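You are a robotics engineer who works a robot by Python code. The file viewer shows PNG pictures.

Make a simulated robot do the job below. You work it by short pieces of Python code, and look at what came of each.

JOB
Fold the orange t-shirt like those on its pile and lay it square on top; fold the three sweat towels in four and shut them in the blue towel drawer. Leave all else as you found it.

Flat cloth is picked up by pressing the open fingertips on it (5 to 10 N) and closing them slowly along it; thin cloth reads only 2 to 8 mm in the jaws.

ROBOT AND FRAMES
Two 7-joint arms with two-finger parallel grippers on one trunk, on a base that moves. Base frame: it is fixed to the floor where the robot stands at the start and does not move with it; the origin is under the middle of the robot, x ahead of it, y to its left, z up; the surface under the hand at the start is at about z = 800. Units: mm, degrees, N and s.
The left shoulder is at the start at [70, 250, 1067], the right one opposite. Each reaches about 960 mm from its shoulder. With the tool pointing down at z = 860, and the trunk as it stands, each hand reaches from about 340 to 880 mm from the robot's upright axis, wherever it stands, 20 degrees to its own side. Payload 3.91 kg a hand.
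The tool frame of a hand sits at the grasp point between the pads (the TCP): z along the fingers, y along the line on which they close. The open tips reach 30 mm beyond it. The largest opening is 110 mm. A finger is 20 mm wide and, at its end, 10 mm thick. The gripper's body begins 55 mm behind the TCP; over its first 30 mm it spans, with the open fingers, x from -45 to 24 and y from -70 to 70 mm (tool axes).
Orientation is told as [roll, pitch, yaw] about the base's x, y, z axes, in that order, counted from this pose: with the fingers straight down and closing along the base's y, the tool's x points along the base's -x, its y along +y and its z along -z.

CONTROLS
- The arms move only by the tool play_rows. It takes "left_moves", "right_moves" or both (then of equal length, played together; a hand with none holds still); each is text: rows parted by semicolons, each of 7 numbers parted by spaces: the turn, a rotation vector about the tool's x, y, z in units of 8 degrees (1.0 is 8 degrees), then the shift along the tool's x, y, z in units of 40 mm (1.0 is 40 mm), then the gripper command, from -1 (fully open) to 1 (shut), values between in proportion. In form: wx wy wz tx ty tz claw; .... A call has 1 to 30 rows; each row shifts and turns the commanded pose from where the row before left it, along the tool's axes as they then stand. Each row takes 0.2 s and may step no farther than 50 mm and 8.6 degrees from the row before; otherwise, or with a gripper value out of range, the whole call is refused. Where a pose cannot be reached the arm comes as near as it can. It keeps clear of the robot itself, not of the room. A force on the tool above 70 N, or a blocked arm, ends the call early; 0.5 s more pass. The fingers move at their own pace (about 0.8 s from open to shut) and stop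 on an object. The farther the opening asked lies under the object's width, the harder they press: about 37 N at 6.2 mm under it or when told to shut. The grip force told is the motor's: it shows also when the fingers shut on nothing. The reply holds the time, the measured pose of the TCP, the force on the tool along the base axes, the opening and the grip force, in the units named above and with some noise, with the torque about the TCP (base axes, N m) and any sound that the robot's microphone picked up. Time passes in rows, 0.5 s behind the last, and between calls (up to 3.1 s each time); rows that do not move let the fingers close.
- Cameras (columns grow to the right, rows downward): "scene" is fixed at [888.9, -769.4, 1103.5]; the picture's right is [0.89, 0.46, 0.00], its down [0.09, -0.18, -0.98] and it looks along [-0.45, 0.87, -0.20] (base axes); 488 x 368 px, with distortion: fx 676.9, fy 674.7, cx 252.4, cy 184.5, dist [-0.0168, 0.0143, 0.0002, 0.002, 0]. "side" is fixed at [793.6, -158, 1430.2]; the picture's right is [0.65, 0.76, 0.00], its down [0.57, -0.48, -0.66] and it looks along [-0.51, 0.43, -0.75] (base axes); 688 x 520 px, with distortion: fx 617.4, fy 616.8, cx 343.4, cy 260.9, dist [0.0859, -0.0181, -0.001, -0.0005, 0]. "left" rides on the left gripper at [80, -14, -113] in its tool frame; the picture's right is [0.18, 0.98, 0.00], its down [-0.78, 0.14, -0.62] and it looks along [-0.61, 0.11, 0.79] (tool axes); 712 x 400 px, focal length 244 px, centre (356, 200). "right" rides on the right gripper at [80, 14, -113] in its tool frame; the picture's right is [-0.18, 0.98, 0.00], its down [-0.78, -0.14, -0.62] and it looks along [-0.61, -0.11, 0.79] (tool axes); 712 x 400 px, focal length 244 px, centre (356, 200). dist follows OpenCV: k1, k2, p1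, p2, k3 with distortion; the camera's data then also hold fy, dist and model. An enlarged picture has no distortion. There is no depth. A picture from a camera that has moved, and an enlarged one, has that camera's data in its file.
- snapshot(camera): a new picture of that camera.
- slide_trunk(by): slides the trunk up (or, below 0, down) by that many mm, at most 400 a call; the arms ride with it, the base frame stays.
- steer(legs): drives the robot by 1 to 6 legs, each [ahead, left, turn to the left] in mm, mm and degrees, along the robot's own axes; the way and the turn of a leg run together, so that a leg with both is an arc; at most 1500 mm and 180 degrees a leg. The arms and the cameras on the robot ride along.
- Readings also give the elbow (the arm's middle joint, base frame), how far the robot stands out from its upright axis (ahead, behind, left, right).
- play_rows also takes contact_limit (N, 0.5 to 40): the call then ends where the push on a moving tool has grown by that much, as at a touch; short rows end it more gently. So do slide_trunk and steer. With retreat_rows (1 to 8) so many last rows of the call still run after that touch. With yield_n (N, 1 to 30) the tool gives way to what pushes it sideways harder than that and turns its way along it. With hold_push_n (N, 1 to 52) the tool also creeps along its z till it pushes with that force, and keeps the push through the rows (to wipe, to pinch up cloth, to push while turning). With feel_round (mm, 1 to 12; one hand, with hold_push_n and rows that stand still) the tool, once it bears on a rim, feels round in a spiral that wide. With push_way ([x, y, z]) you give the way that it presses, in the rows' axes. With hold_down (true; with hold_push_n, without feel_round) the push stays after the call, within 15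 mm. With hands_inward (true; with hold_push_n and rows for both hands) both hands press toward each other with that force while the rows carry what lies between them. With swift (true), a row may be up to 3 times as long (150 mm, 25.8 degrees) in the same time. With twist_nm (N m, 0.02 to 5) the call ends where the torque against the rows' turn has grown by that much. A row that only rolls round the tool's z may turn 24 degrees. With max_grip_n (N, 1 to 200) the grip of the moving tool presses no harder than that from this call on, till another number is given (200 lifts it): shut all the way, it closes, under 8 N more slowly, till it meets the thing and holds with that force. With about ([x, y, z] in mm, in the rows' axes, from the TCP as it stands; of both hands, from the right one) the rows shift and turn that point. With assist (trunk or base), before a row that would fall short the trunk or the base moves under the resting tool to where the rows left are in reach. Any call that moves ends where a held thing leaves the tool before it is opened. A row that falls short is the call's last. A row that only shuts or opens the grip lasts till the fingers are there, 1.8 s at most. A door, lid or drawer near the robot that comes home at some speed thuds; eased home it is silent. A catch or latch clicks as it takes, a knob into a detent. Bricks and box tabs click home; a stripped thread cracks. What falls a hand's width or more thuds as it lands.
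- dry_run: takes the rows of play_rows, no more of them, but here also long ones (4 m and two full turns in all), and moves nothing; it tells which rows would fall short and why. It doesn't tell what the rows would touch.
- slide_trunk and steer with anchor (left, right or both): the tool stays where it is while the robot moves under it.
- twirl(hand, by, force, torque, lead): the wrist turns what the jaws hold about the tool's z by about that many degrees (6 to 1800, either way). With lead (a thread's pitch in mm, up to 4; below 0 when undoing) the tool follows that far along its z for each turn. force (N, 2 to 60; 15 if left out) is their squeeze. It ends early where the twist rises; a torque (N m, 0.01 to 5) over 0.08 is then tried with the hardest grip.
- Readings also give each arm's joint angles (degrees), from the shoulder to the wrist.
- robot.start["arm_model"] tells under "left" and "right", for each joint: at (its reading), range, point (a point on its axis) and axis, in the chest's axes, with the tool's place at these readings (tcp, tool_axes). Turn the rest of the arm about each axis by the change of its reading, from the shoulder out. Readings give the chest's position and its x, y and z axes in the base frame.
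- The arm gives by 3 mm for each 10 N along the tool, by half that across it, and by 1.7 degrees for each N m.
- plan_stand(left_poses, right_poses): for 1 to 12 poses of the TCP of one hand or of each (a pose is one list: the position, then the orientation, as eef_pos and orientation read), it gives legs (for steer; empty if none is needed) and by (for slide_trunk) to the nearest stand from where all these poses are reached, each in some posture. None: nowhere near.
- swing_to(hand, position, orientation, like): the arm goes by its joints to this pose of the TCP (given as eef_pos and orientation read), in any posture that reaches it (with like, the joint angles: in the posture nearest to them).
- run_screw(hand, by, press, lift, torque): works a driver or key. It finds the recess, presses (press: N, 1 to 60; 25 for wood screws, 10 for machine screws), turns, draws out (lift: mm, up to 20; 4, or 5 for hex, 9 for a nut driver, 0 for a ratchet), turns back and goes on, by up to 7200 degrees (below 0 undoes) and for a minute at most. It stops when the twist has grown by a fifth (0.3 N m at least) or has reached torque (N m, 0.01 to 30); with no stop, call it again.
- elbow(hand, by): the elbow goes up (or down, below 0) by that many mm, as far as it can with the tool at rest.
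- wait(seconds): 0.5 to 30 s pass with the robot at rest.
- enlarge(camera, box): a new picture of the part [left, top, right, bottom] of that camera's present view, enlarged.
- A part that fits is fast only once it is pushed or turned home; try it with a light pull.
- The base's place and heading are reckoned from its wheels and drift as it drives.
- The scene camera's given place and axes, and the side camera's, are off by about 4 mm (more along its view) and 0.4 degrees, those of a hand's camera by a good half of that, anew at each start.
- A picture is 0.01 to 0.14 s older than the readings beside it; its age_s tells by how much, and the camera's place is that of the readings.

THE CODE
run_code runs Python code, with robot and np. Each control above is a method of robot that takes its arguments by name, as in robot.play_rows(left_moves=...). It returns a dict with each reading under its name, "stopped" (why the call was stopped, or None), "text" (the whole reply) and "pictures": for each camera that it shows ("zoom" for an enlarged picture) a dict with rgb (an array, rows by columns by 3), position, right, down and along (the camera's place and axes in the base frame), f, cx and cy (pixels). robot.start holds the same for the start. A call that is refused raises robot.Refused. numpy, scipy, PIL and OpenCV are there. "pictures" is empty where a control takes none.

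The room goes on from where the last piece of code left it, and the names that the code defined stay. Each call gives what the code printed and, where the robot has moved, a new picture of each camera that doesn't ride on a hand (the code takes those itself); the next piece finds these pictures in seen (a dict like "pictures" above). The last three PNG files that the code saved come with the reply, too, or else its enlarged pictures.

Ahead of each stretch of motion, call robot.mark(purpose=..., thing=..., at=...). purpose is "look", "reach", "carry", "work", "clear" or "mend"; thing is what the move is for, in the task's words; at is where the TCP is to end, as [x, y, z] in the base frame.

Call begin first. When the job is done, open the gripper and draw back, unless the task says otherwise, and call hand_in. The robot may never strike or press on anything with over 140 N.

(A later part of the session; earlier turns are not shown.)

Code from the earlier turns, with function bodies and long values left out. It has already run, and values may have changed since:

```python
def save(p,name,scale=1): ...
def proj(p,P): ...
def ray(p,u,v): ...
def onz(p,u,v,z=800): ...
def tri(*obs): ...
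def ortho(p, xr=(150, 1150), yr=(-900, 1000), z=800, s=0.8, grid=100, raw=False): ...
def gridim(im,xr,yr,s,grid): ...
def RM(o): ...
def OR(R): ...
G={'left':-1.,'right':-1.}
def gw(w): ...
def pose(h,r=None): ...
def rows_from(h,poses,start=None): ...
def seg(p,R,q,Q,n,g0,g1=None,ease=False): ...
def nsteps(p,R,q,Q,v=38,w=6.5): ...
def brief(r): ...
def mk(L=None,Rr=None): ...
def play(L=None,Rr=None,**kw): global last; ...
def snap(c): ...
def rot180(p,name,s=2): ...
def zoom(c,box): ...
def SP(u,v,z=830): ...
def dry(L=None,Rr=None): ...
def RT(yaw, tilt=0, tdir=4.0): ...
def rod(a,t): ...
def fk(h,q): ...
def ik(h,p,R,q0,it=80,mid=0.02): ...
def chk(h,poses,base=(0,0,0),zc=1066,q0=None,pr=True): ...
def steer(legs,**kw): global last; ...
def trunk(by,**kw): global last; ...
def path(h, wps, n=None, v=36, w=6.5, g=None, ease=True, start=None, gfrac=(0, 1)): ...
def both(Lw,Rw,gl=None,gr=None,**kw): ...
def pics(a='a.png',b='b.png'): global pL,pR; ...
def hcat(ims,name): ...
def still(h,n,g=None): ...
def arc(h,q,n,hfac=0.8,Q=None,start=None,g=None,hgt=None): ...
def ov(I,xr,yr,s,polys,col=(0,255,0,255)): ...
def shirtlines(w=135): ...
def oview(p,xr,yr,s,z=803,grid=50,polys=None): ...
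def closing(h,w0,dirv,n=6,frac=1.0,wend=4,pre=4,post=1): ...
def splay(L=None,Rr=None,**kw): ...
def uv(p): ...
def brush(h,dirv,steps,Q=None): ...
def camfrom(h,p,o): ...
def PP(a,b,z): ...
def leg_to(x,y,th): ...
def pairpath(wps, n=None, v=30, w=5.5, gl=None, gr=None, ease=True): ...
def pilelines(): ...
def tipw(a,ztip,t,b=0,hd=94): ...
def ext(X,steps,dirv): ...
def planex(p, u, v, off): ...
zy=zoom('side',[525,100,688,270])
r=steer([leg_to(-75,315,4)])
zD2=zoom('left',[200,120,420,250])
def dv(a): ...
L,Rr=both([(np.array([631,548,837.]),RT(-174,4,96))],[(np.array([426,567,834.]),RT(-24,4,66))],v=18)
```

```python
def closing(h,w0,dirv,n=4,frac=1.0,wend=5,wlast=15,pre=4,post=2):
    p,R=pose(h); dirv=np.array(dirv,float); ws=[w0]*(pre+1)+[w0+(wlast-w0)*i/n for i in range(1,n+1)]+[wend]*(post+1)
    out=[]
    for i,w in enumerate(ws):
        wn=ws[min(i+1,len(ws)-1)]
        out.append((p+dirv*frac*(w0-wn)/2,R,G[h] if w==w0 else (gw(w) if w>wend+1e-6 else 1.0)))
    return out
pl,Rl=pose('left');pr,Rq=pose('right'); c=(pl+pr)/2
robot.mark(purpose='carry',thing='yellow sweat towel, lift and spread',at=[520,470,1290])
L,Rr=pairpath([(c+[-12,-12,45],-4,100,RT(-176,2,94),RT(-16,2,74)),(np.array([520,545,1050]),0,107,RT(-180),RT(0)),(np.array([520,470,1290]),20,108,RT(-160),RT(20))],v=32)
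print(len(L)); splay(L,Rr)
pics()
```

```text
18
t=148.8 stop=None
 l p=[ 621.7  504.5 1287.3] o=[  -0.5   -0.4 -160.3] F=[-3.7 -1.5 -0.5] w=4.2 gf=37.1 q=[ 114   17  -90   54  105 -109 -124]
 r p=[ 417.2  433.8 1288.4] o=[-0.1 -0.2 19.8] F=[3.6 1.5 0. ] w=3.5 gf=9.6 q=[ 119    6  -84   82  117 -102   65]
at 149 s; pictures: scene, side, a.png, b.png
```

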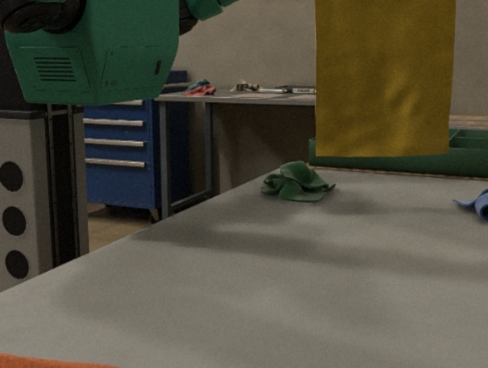

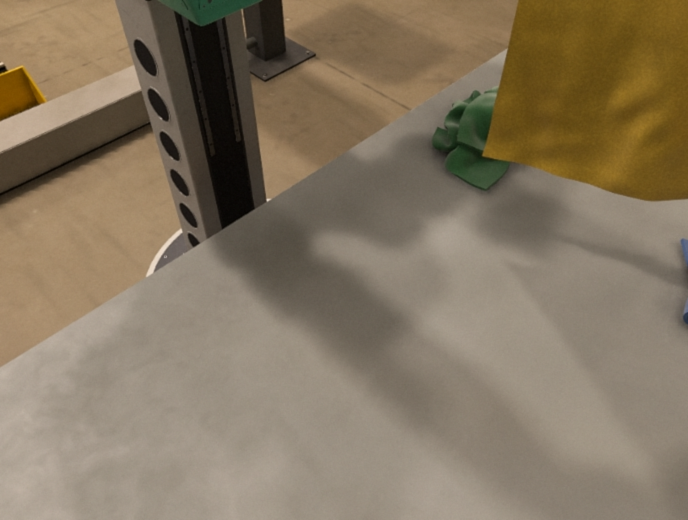

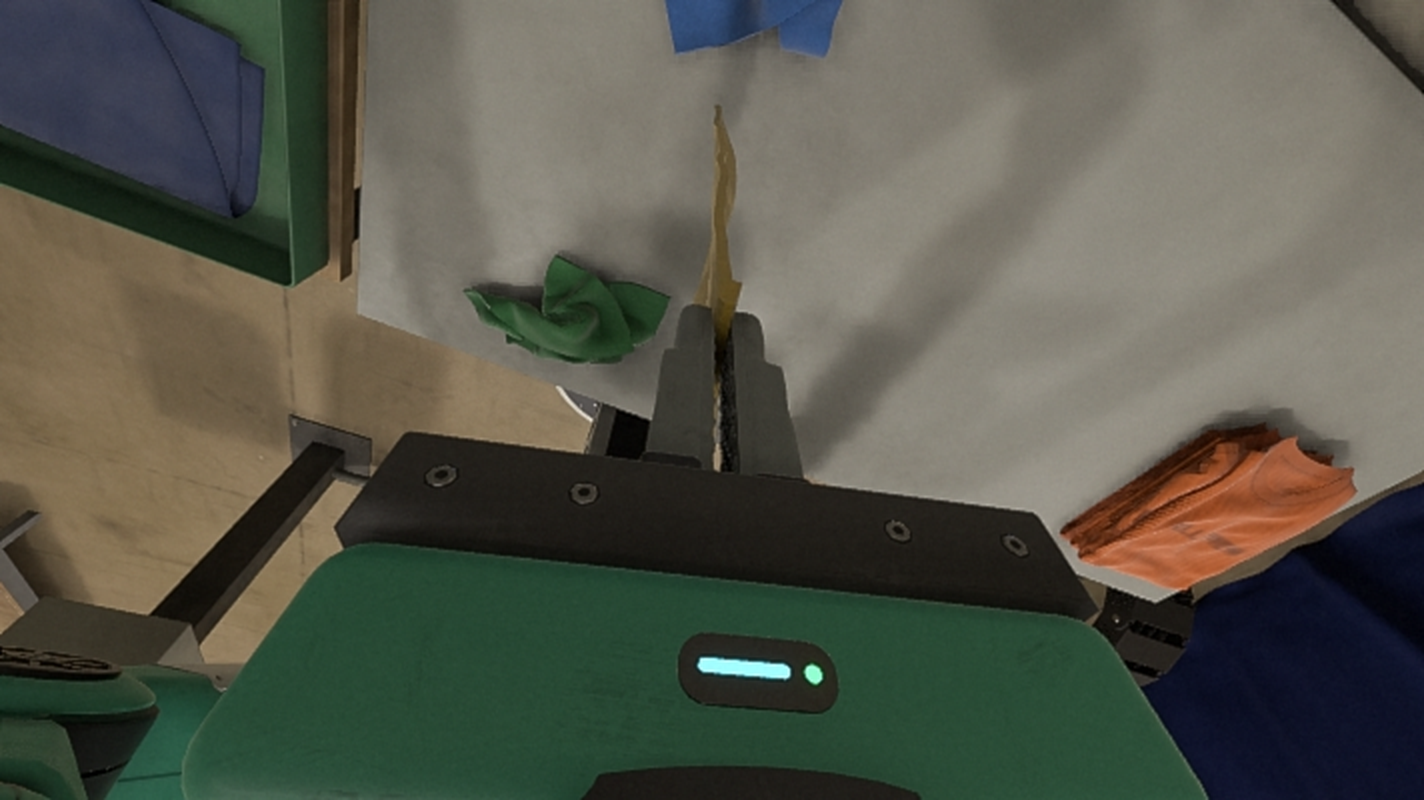

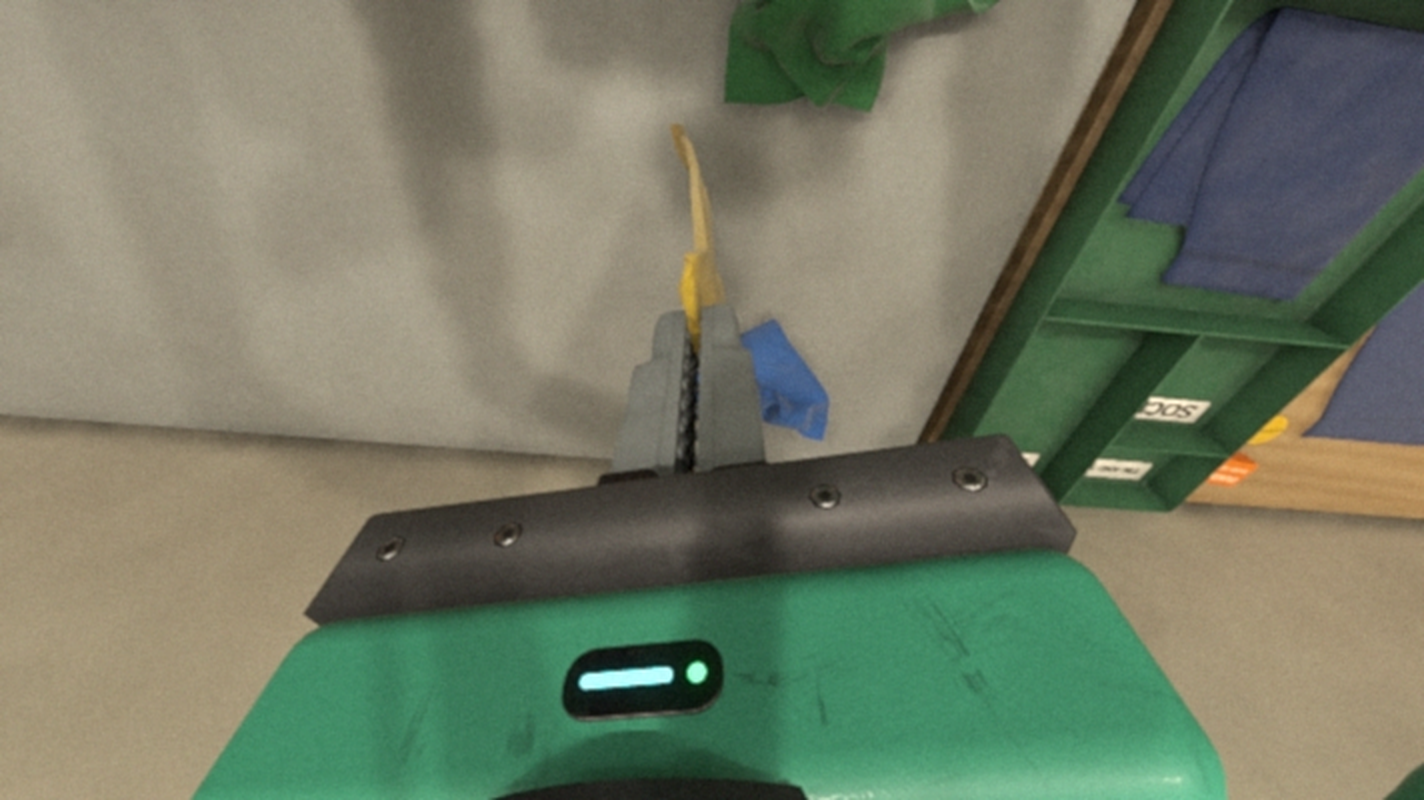

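```python
side=snap('side');scene=snap('scene')
print(tri((scene,317,156),(side,484,155)), tri((scene,449,153),(pL,717/2,105/2)), tri((scene,317,156),(pR,677/2,126/2)))
save(zoom('left',[310,100,420,200]),'a.png',1.5);save(zoom('right',[290,100,400,200]),'b.png',1.5)
```

```text
(array([415.20762537, 407.62200422, 903.35807757]), [0.28179606155656794, 0.28179606155652187]) (array([638.89166365, 513.830185  , 910.34057165]), [1.5950400399035678, 1.5950400399034559]) (array([418.63904495, 401.46573088, 904.71763493]), [1.1623155792515198, 1.162315579251518])
at 152 s; pictures: a.png, b.png
```

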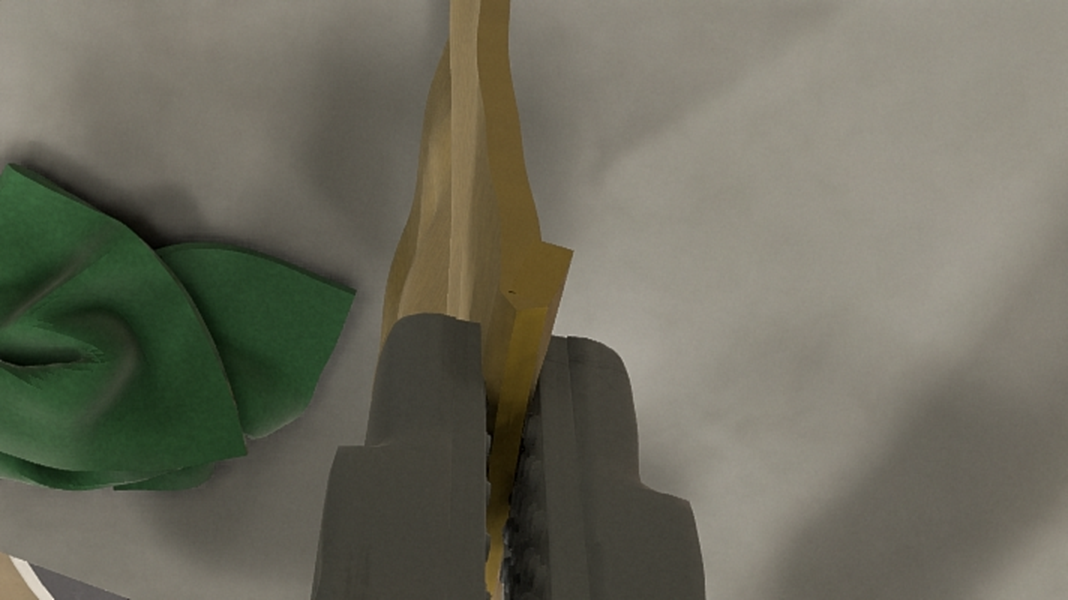

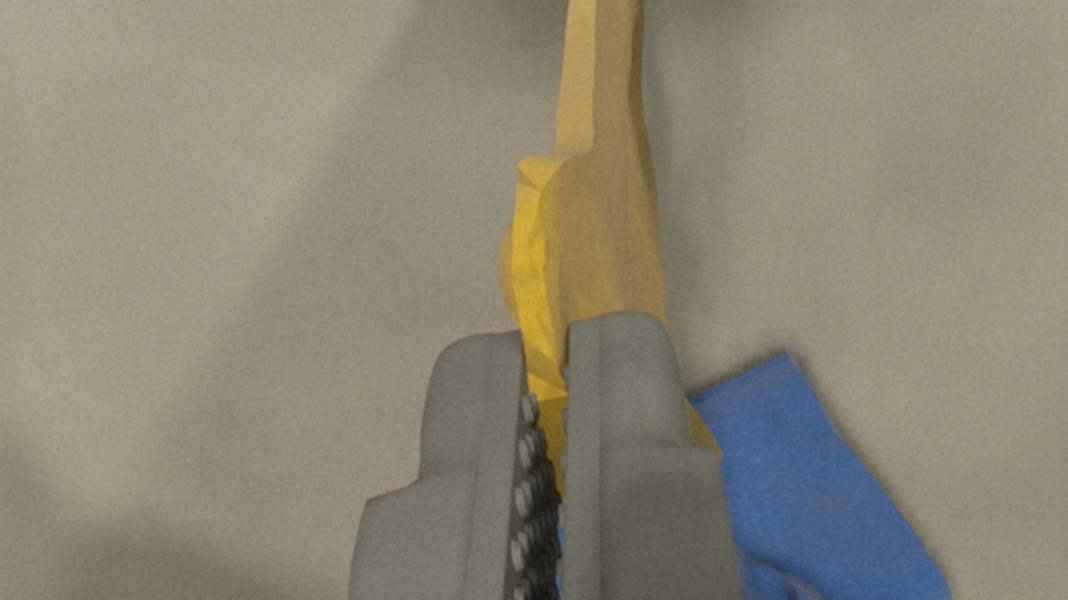

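```python
TU=dv(4); TV=dv(94)
def TW(c,a,ztip,t,hd,az=94):
    # pair waypoint: c = table point of the free end's middle, a along TU; t = tilt toward +TU
    tr=np.radians(t); u=dv(az-90)
    return (np.array([c[0],c[1],0])+u*(a-30*np.sin(tr))+[0,0,ztip+30*np.cos(tr)],az,hd,RT(az-180,t,az-90),RT(az,t,az-90))
E1=(520,180)
robot.mark(purpose='work',thing='yellow sweat towel, lay down and fold in half',at=[485,180,848])
L,Rr=pairpath([(np.array([560,290,1250.]),65,104.5,RT(-115),RT(65)),TW(E1,55,1175,0,104.5)],v=30,w=5); splay(L,Rr)
L,Rr=pairpath([TW(E1,30,1142,3,104.5),TW(E1,-30,1112,6,104.5),TW(E1,-120,1048,8,104.5),TW(E1,-192,975,4,104.5)],v=22); splay(L,Rr)
pics(); side=snap('side')
hcat([ortho(p,xr=(280,620),yr=(0,360),s=1.3,z=804,grid=50) for p in [pL,pR,side]],'c.png')
```

```text
t=157.1 stop=None
 l p=[ 569.8  288.1 1203.7] o=[  0.6  -0.1 -85.8] F=[-0.5  0.1  0. ] w=4.2 gf=36.9 q=[112   2 -94  62 110 -96 -29]
 r p=[ 581.4   79.8 1204. ] o=[ 0.  -0.1 94. ] F=[-0.2  0.2 -0.4] w=3.2 gf=8.6 q=[ 111   43  -92   84  104 -103  -48]
t=160.9 stop=None
 l p=[ 318.2  270.9 1005.3] o=[  4.    0.1 -85.8] F=[-0.2  0.  -0.1] w=4.2 gf=36.6 q=[ 105    6 -104  116   95  -74   18]
 r p=[ 333.5   61.5 1005. ] o=[-3.9  0.2 94.2] F=[-0.2  0.2  0. ] w=3.2 gf=9.0 q=[  99   70 -101  139   86  -85  -21]
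at 162 s; pictures: scene, side, a.png, b.png, c.png
```

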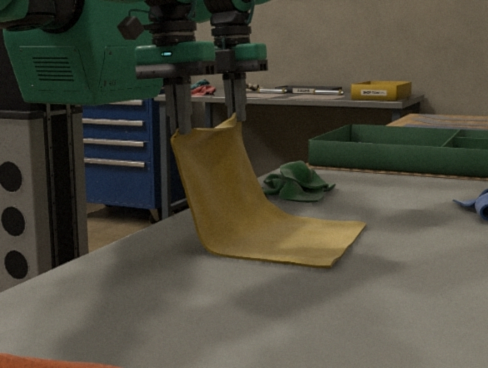

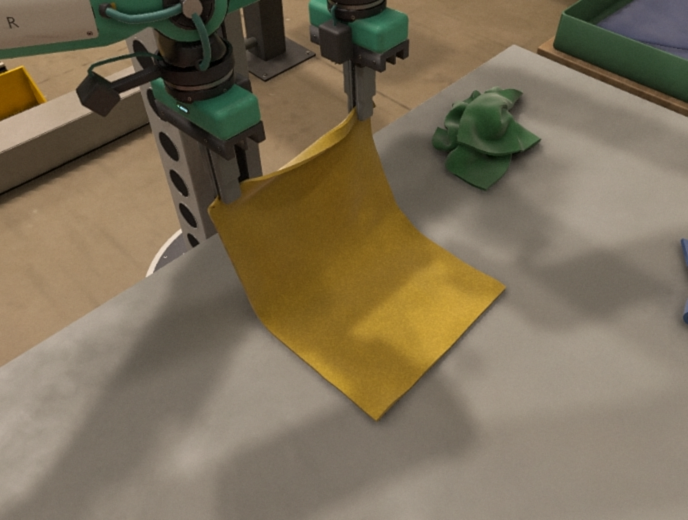

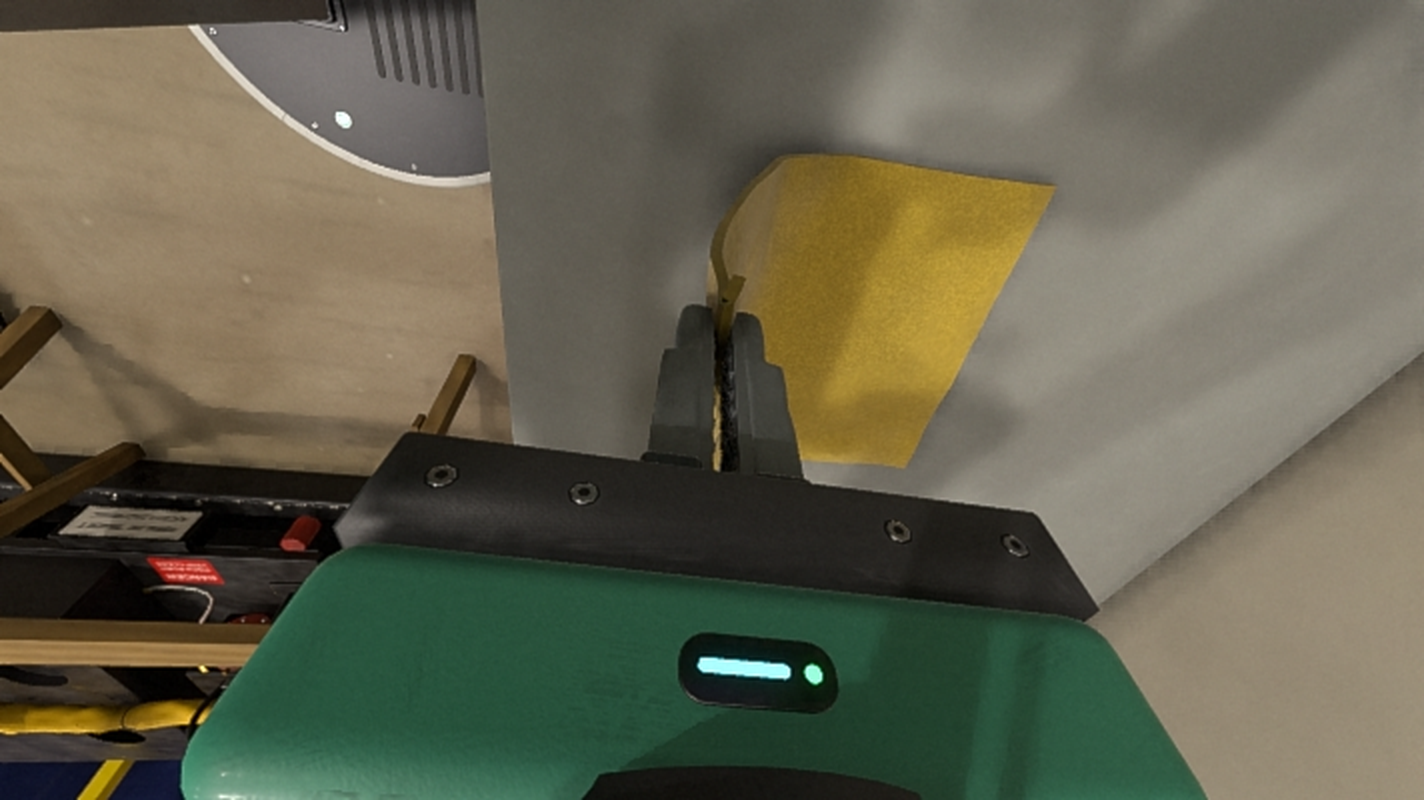

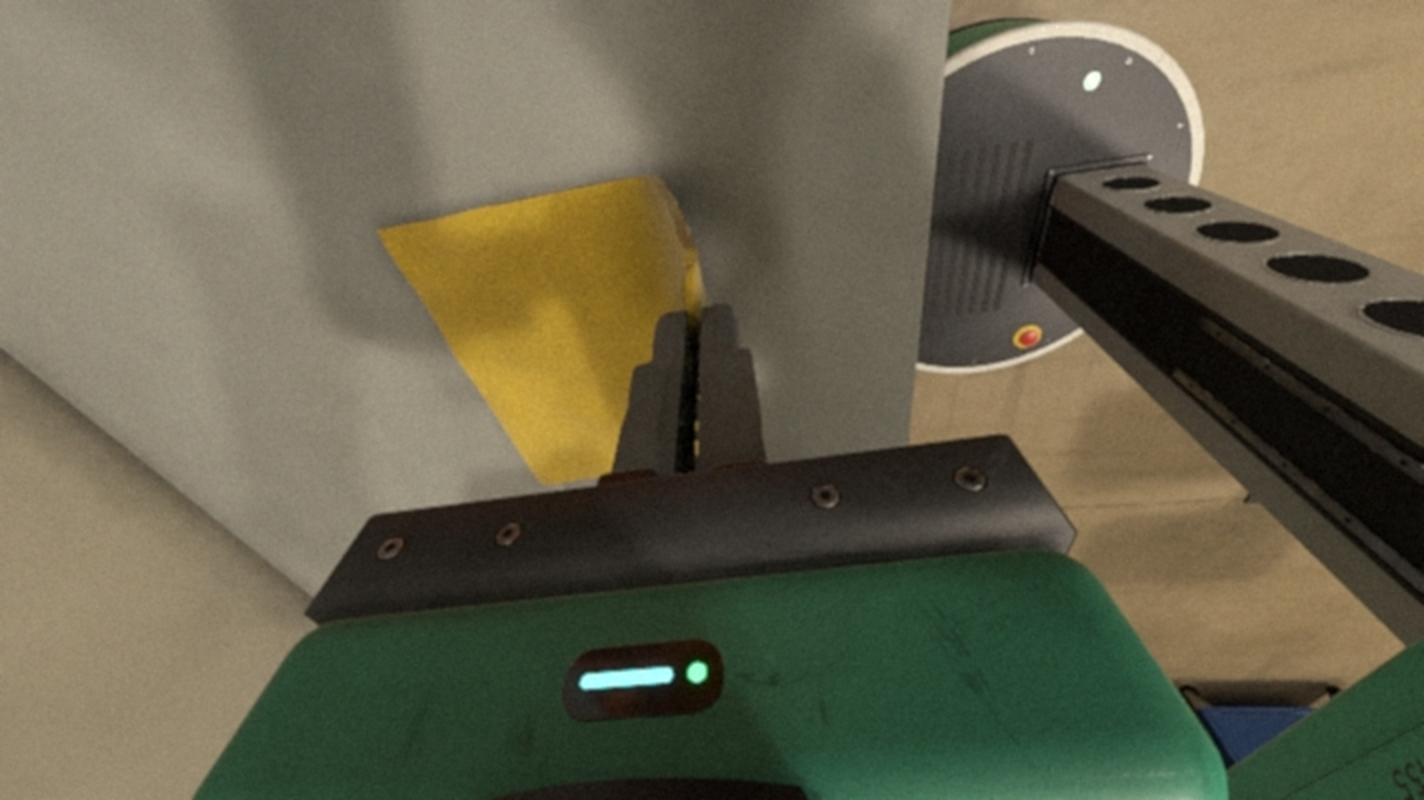

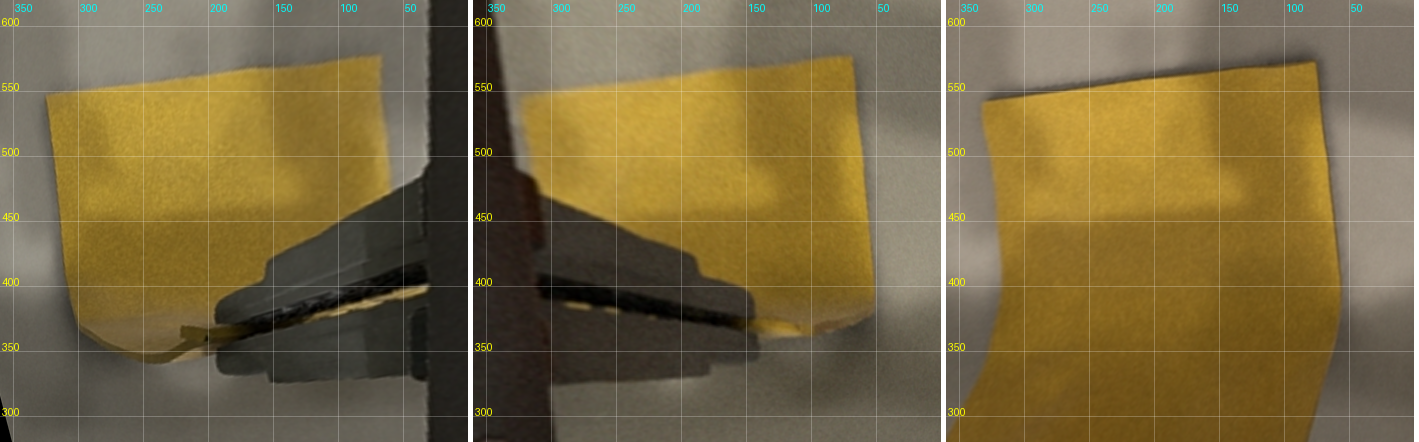

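```python
E1=(562,196); az=96.7
L,Rr=pairpath([TW(E1,-170,950,-4,104.5,az),TW(E1,-95,895,-12,104.5,az),TW(E1,-48,845,-18,104.5,az),TW(E1,-31,816,-20,104.5,az)],v=22); splay(L,Rr)
pics(None,None); side=snap('side')
save(zoom('left',[220,60,520,240]),'a.png',2);save(zoom('right',[200,60,500,240]),'b.png',2);save(zoom('side',[260,220,560,450]),'c.png',1.6)
```

```text
t=165.4 stop=None
 l p=[529.  296.3 843.9] o=[-20.2  -0.1 -83.2] F=[ 0.6 -1.  -0.1] w=4.2 gf=36.6 q=[  82    0 -105   58  108  -82  -32]
 r p=[554.1  89.  844.3] o=[19.9  0.1 96.5] F=[ 0.   0.4 -0.3] w=3.2 gf=9.2 q=[  83   38 -104   77  100  -86  -54]
at 165 s; pictures: scene, side, a.png, b.png, c.png
```

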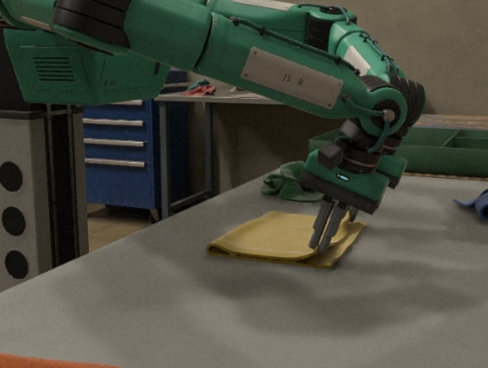

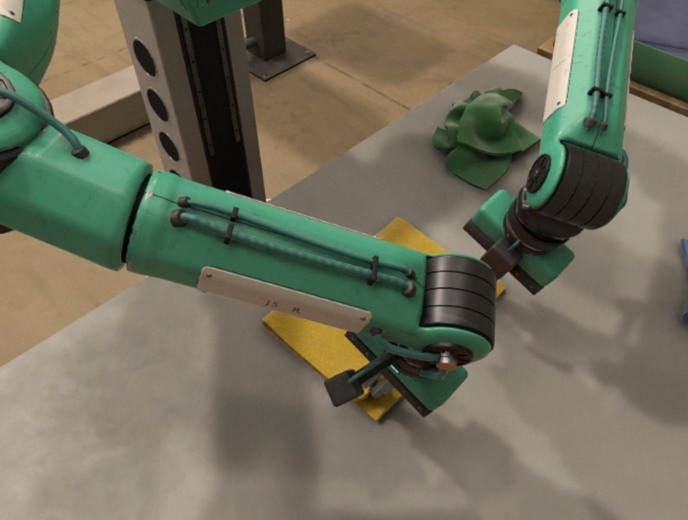

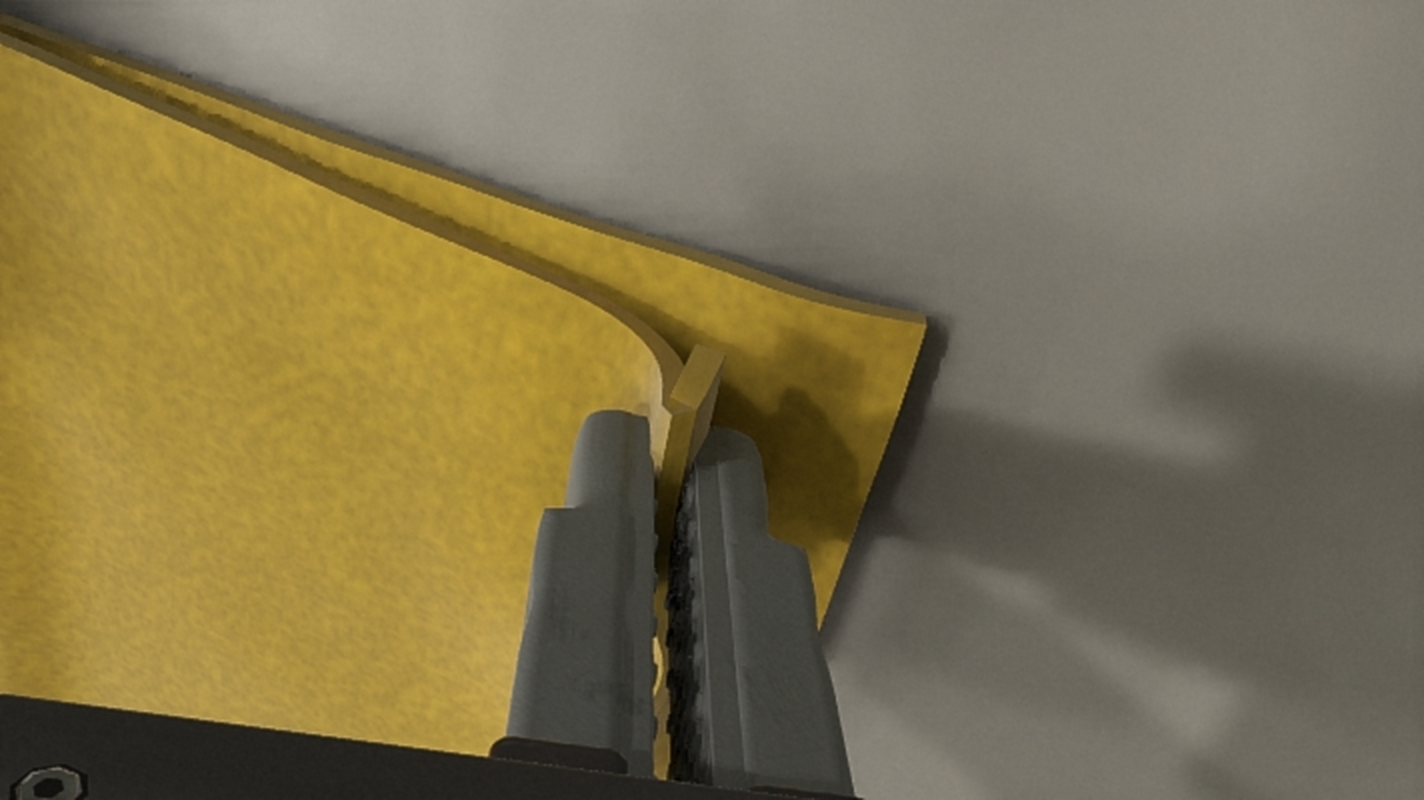

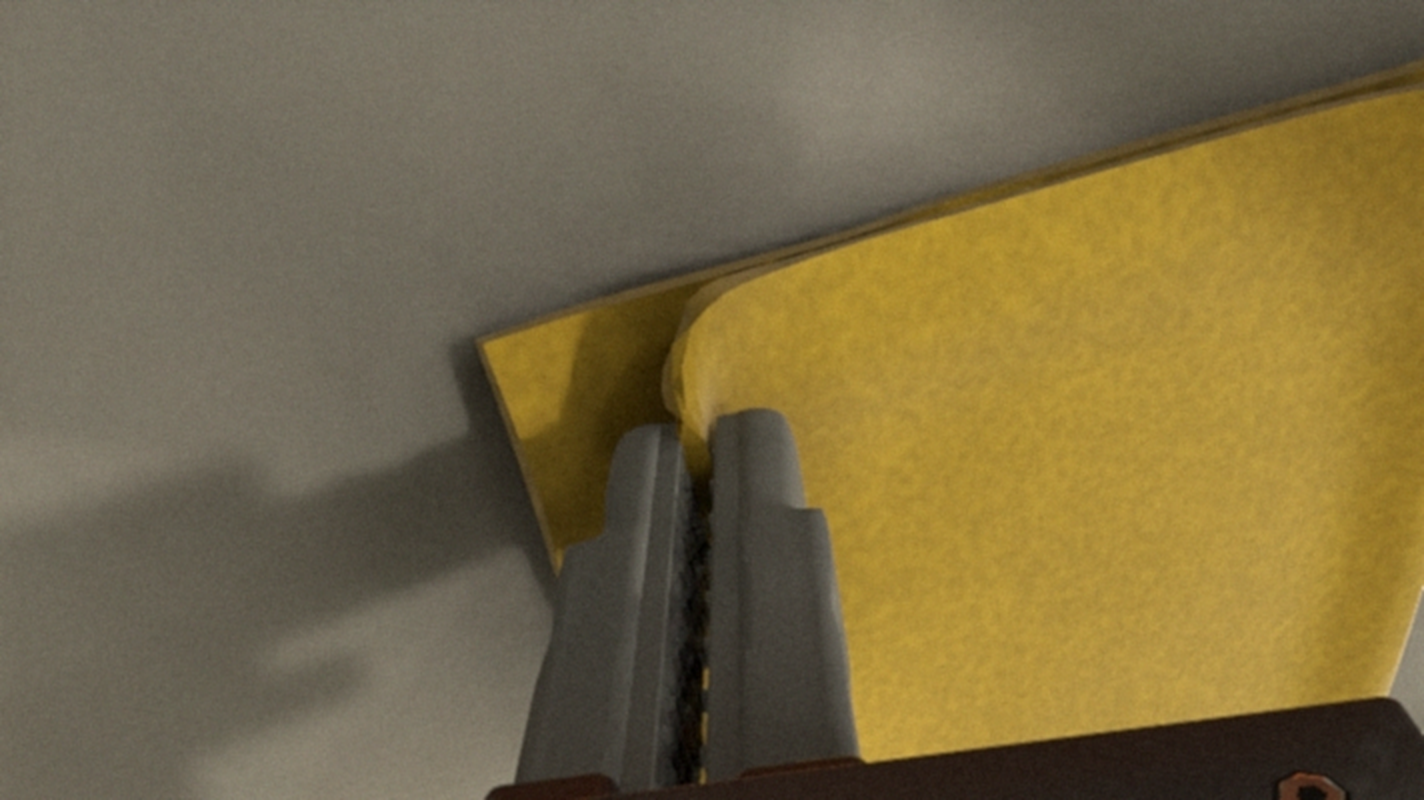

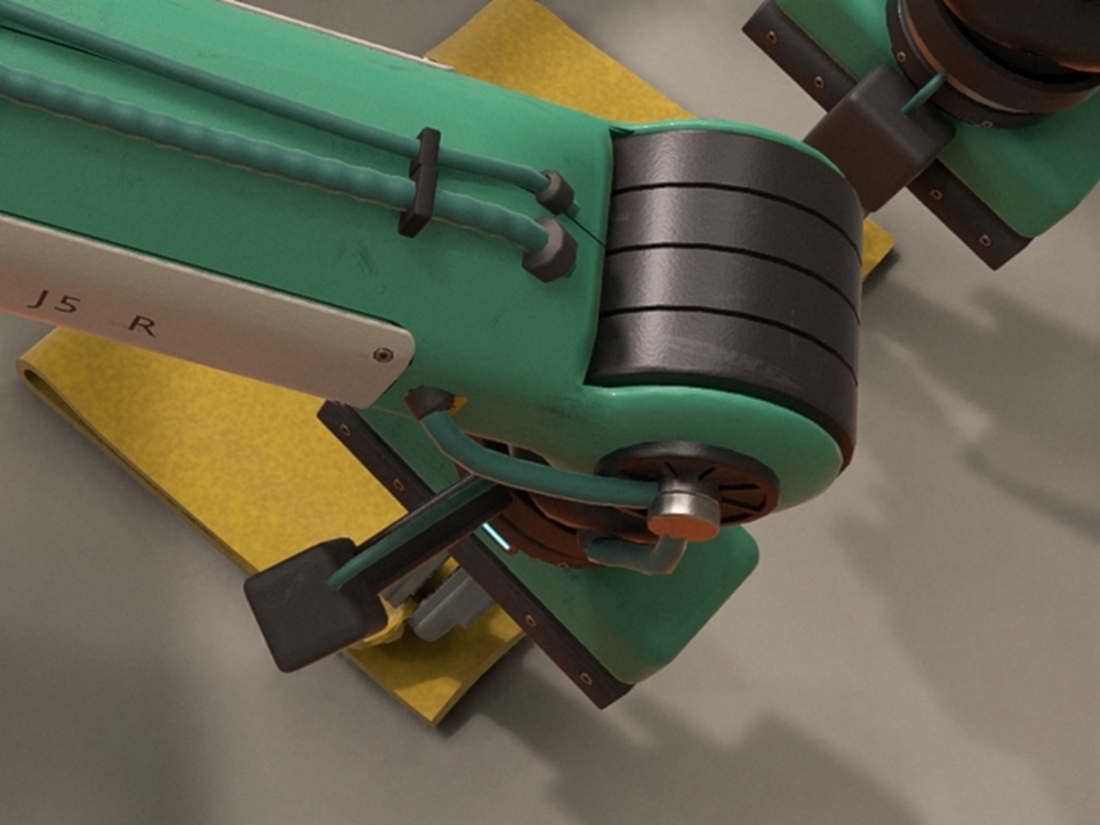

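```python
def release_steps(h,u,steps,yaw,az):
    # steps: (shift along u, dz, opening, tilt toward u)
    p,R=pose(h); tip=p+R[:,2]*30; out=[]
    for d,z,w,t in steps:
        Q=RT(yaw,t,az); out.append((tip+np.array(u)*d+[0,0,z]-Q[:,2]*30,Q,G[h] if w is None else gw(w)))
    return out
def cont(h,X,wps,w=None,n=None,v=34,wr=7):
    g0=G[h]; G[h]=X[-1][2]
    Y=path(h,wps,start=X[-1][:2],g=None if w is None else gw(w),n=n,v=v,w=wr); G[h]=g0
    return X+Y
u=dv(6.7)
st=[(0,0,18,-16),(6,1,28,-11),(18,0,30,-6),(32,-1,30,-2),(44,3,30,0),(50,22,34,0)]
L=release_steps('left',u,st,-83.3,6.7);Rr=release_steps('right',u,st,96.7,6.7)
L=[(p+dv(96.7)*3,R,g) for p,R,g in L]
L=cont('left',L,[(np.array([550,318,900.]),RT(-125)),(np.array([523,312,890.]),RT(-173.3,7,-83.3))],w=42,n=15)
Rr=cont('right',Rr,[(np.array([470,140,910.]),RT(50)),(np.array([395,230,905.]),RT(20)),(np.array([388,296,890.]),RT(6.7,7,-83.3))],w=42,n=15)
robot.mark(purpose='reach',thing='yellow sweat towel, left edge',at=[523,312,835])
print(dry(L,Rr))
```

```text
every row is in reach
at 165 s; pictures: scene, side
```

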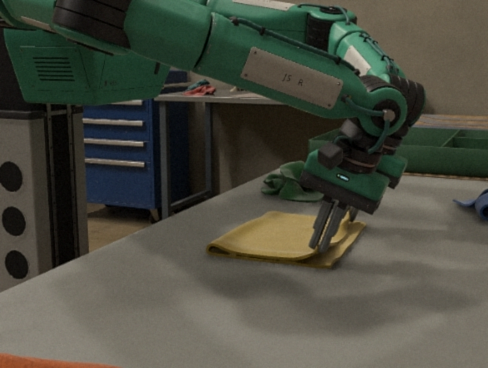

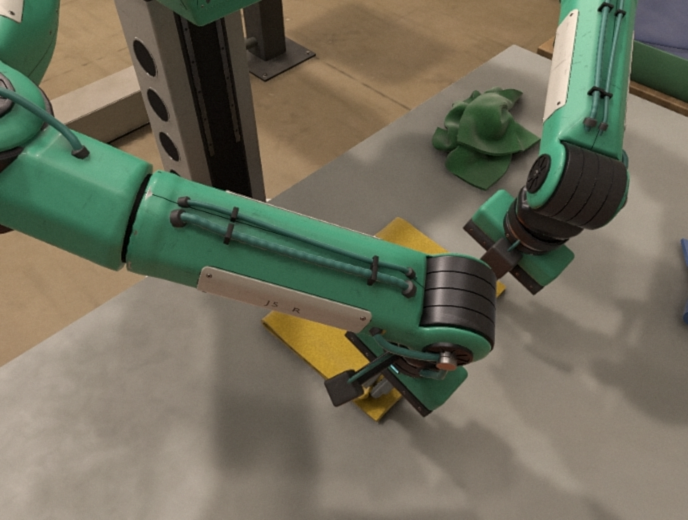

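```python
for te in [-15,0,10]:
    L2=[L[5],L[12],L[-1],(np.array([523,312,832.]),RT(-173.3,7,-83.3),0),(np.array([535,200,920.]),RT(-173.3),0),(np.array([548,100,850.]),RT(-173.3,te,-83.3),0)]
    R2=[Rr[5],Rr[12],Rr[-1],(np.array([388,296,830.]),RT(6.7,7,-83.3),0),(np.array([400,185,920.]),RT(6.7),0),(np.array([413,84,850.]),RT(6.7,te,-83.3),0)]
    print(te,dry(L2,R2))
chk('left',L2,(-77,316,4.3),1196);chk('right',R2,(-77,316,4.3),1196)
```

```text
-15 left hand would fall short: row 6 (row 6: joint 2 at its end (1 is at the shoulder); short by 54.0 mm and 7.0 degrees; no clear posture reaches the last pose from here; it does with the base 71.0 mm ahead and -71.0 to the left; with assist the robot looks for a place from which the rows are in reach)
0 left hand would fall short: row 6 (row 6: joint 2 at its end (1 is at the shoulder); short by 21.0 mm and 0.0 degrees; no clear posture reaches the last pose from here; it does with the base 100.0 mm ahead and 0.0 to the left; it does with the tool turned by [-19.0, -23.0, 0.0] degrees about the base axes; with assist the robot looks for a place from which the rows are in reach)
10 every row is in reach
   l [568. 304. 868.] q [  88    2 -110   66   96  -71  -24] err 0 0 margin 25 j2 elbow [ 372.  595. 1176.]
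   l [550. 318. 900.] q [  91    6 -108   74   96  -73  -62] err 0 0 margin 29 j2 elbow [ 369.  624. 1196.]
   l [523. 312. 890.] q [  88   11 -106   82   93  -67 -107] err 0 0 margin 34 j2 elbow [ 364.  655. 1182.]
   l [523. 312. 832.] q [  84    9 -108   79   90  -63 -108] err 0 0 margin 32 j2 elbow [ 363.  645. 1149.]
   l [535. 200. 920.] q [  87   -8 -101   63   93  -80 -107] err 0 0 margin 15 j2 elbow [ 370.  525. 1176.]
   l [548. 100. 850.] q [  76  -21  -96   41   86  -71 -116] err 0 0 margin 2 j2 elbow [ 338.  433. 1106.]
   r [594.  94. 868.] q [  86   41 -104   84   88  -73  -49] err 0 0 margin 42 j6 elbow [ 341. -154. 1168.]
   r [482. 133. 909.] q [  89   47 -104  108   85  -76   11] err 0 0 margin 36 j4 elbow [ 317. -187. 1188.]
   r [388. 296. 890.] q [  85   23 -103  112   80  -85   88] err 0 0 margin 30 j6 elbow [ 393.  -42. 1160.]
   r [388. 296. 830.] q [  80   22 -107  108   74  -81   87] err 0 0 margin 34 j6 elbow [ 390.  -35. 1127.]
   r [400. 185. 920.] q [  88   44 -103  121   82  -79   75] err 0 0 margin 23 j4 elbow [ 329. -171. 1183.]
   r [413.  84. 850.] q [  85   52 -111  118   71  -80   68] err 0 0 margin 26 j4 elbow [ 294. -211. 1167.]
at 165 s; pictures: scene, side
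```

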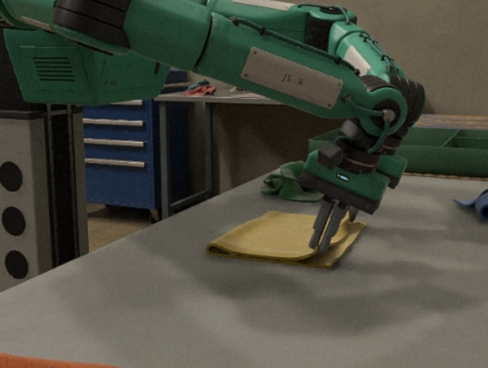

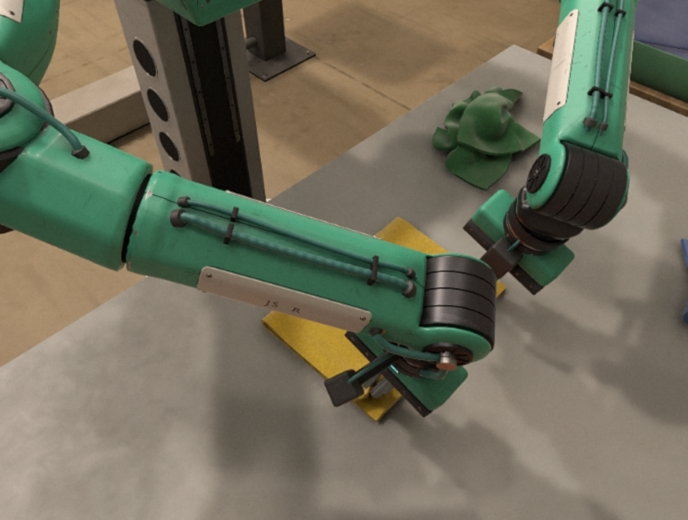

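```python
st=[(0,0,18,-16),(6,1,28,-11),(18,0,30,-6),(32,-1,30,-2),(44,3,30,0),(50,22,34,0),(50,52,40,0)]
L=release_steps('left',u,st,-83.3,6.7);Rr=release_steps('right',u,st,96.7,6.7)
L=[(p+dv(96.7)*3,R,g) for p,R,g in L]
robot.mark(purpose='clear',thing='yellow sweat towel',at=list(L[-1][0]))
splay(L,Rr)
robot.mark(purpose='reach',thing='yellow sweat towel, left edge',at=[523,312,835])
r=steer([leg_to(-60,250,4)]); print(brief(r),r['robot x, y, heading'])
L,Rr=both([(np.array([560,295,905.]),RT(-125)),(np.array([523,312,890.]),RT(-173.3,7,-83.3))],[(np.array([470,110,910.]),RT(50)),(np.array([395,225,905.]),RT(20)),(np.array([388,296,890.]),RT(6.7,7,-83.3))],gw(42),gw(42),w=7)
splay(L,Rr)
pics(None,None)
hcat([ortho(p,xr=(330,610),yr=(40,380),s=2.1,z=807,grid=20) for p in [pL,pR]],'a.png')
save(pL,'b.png',2);save(pR,'c.png',2)
```

```text
t=167.9 stop=None
 l p=[568.2 303.4 897.5] o=[ -0.1   0.2 -83.5] F=[-0.4 -0.2  0.1] w=40.3 gf=0.2 q=[  91    3 -109   70   98  -72  -22]
 r p=[593.6  93.8 897.8] o=[-0.1 -0.1 96.6] F=[-0.3  0.1  0. ] w=40.3 gf=0.0 q=[  88   42 -104   87   89  -75  -48]
t=169.6 stop=None
 l p=[583.8 233.7 897.7] o=[ -0.1   0.1 -83.7] F=[-0.1  0.2  0.3] w=40.3 gf=0.1 q=[  91    3 -109   70   98  -72  -22]
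 r p=[608.3  24.5 898.7] o=[ 0.1 -0.3 96.5] F=[0.  0.1 0. ] w=40.3 gf=0.1 q=[  88   42 -104   86   90  -75  -48] [-60.1, 248.3, 3.9]
t=173.7 stop=None
 l p=[523.3 311.7 889.6] o=[   7.1   -0.2 -173.4] F=[-0.5  0.4  0.3] w=40.3 gf=0.1 q=[  90   21 -108   92   92  -65 -107]
 r p=[389.1 295.8 889. ] o=[-7.   0.1  6.6] F=[-0.2  0.  -0.2] w=40.3 gf=0.1 q=[  84   13 -102  107   81  -86   93]
at 174 s; pictures: scene, side, a.png, b.png, c.png
```

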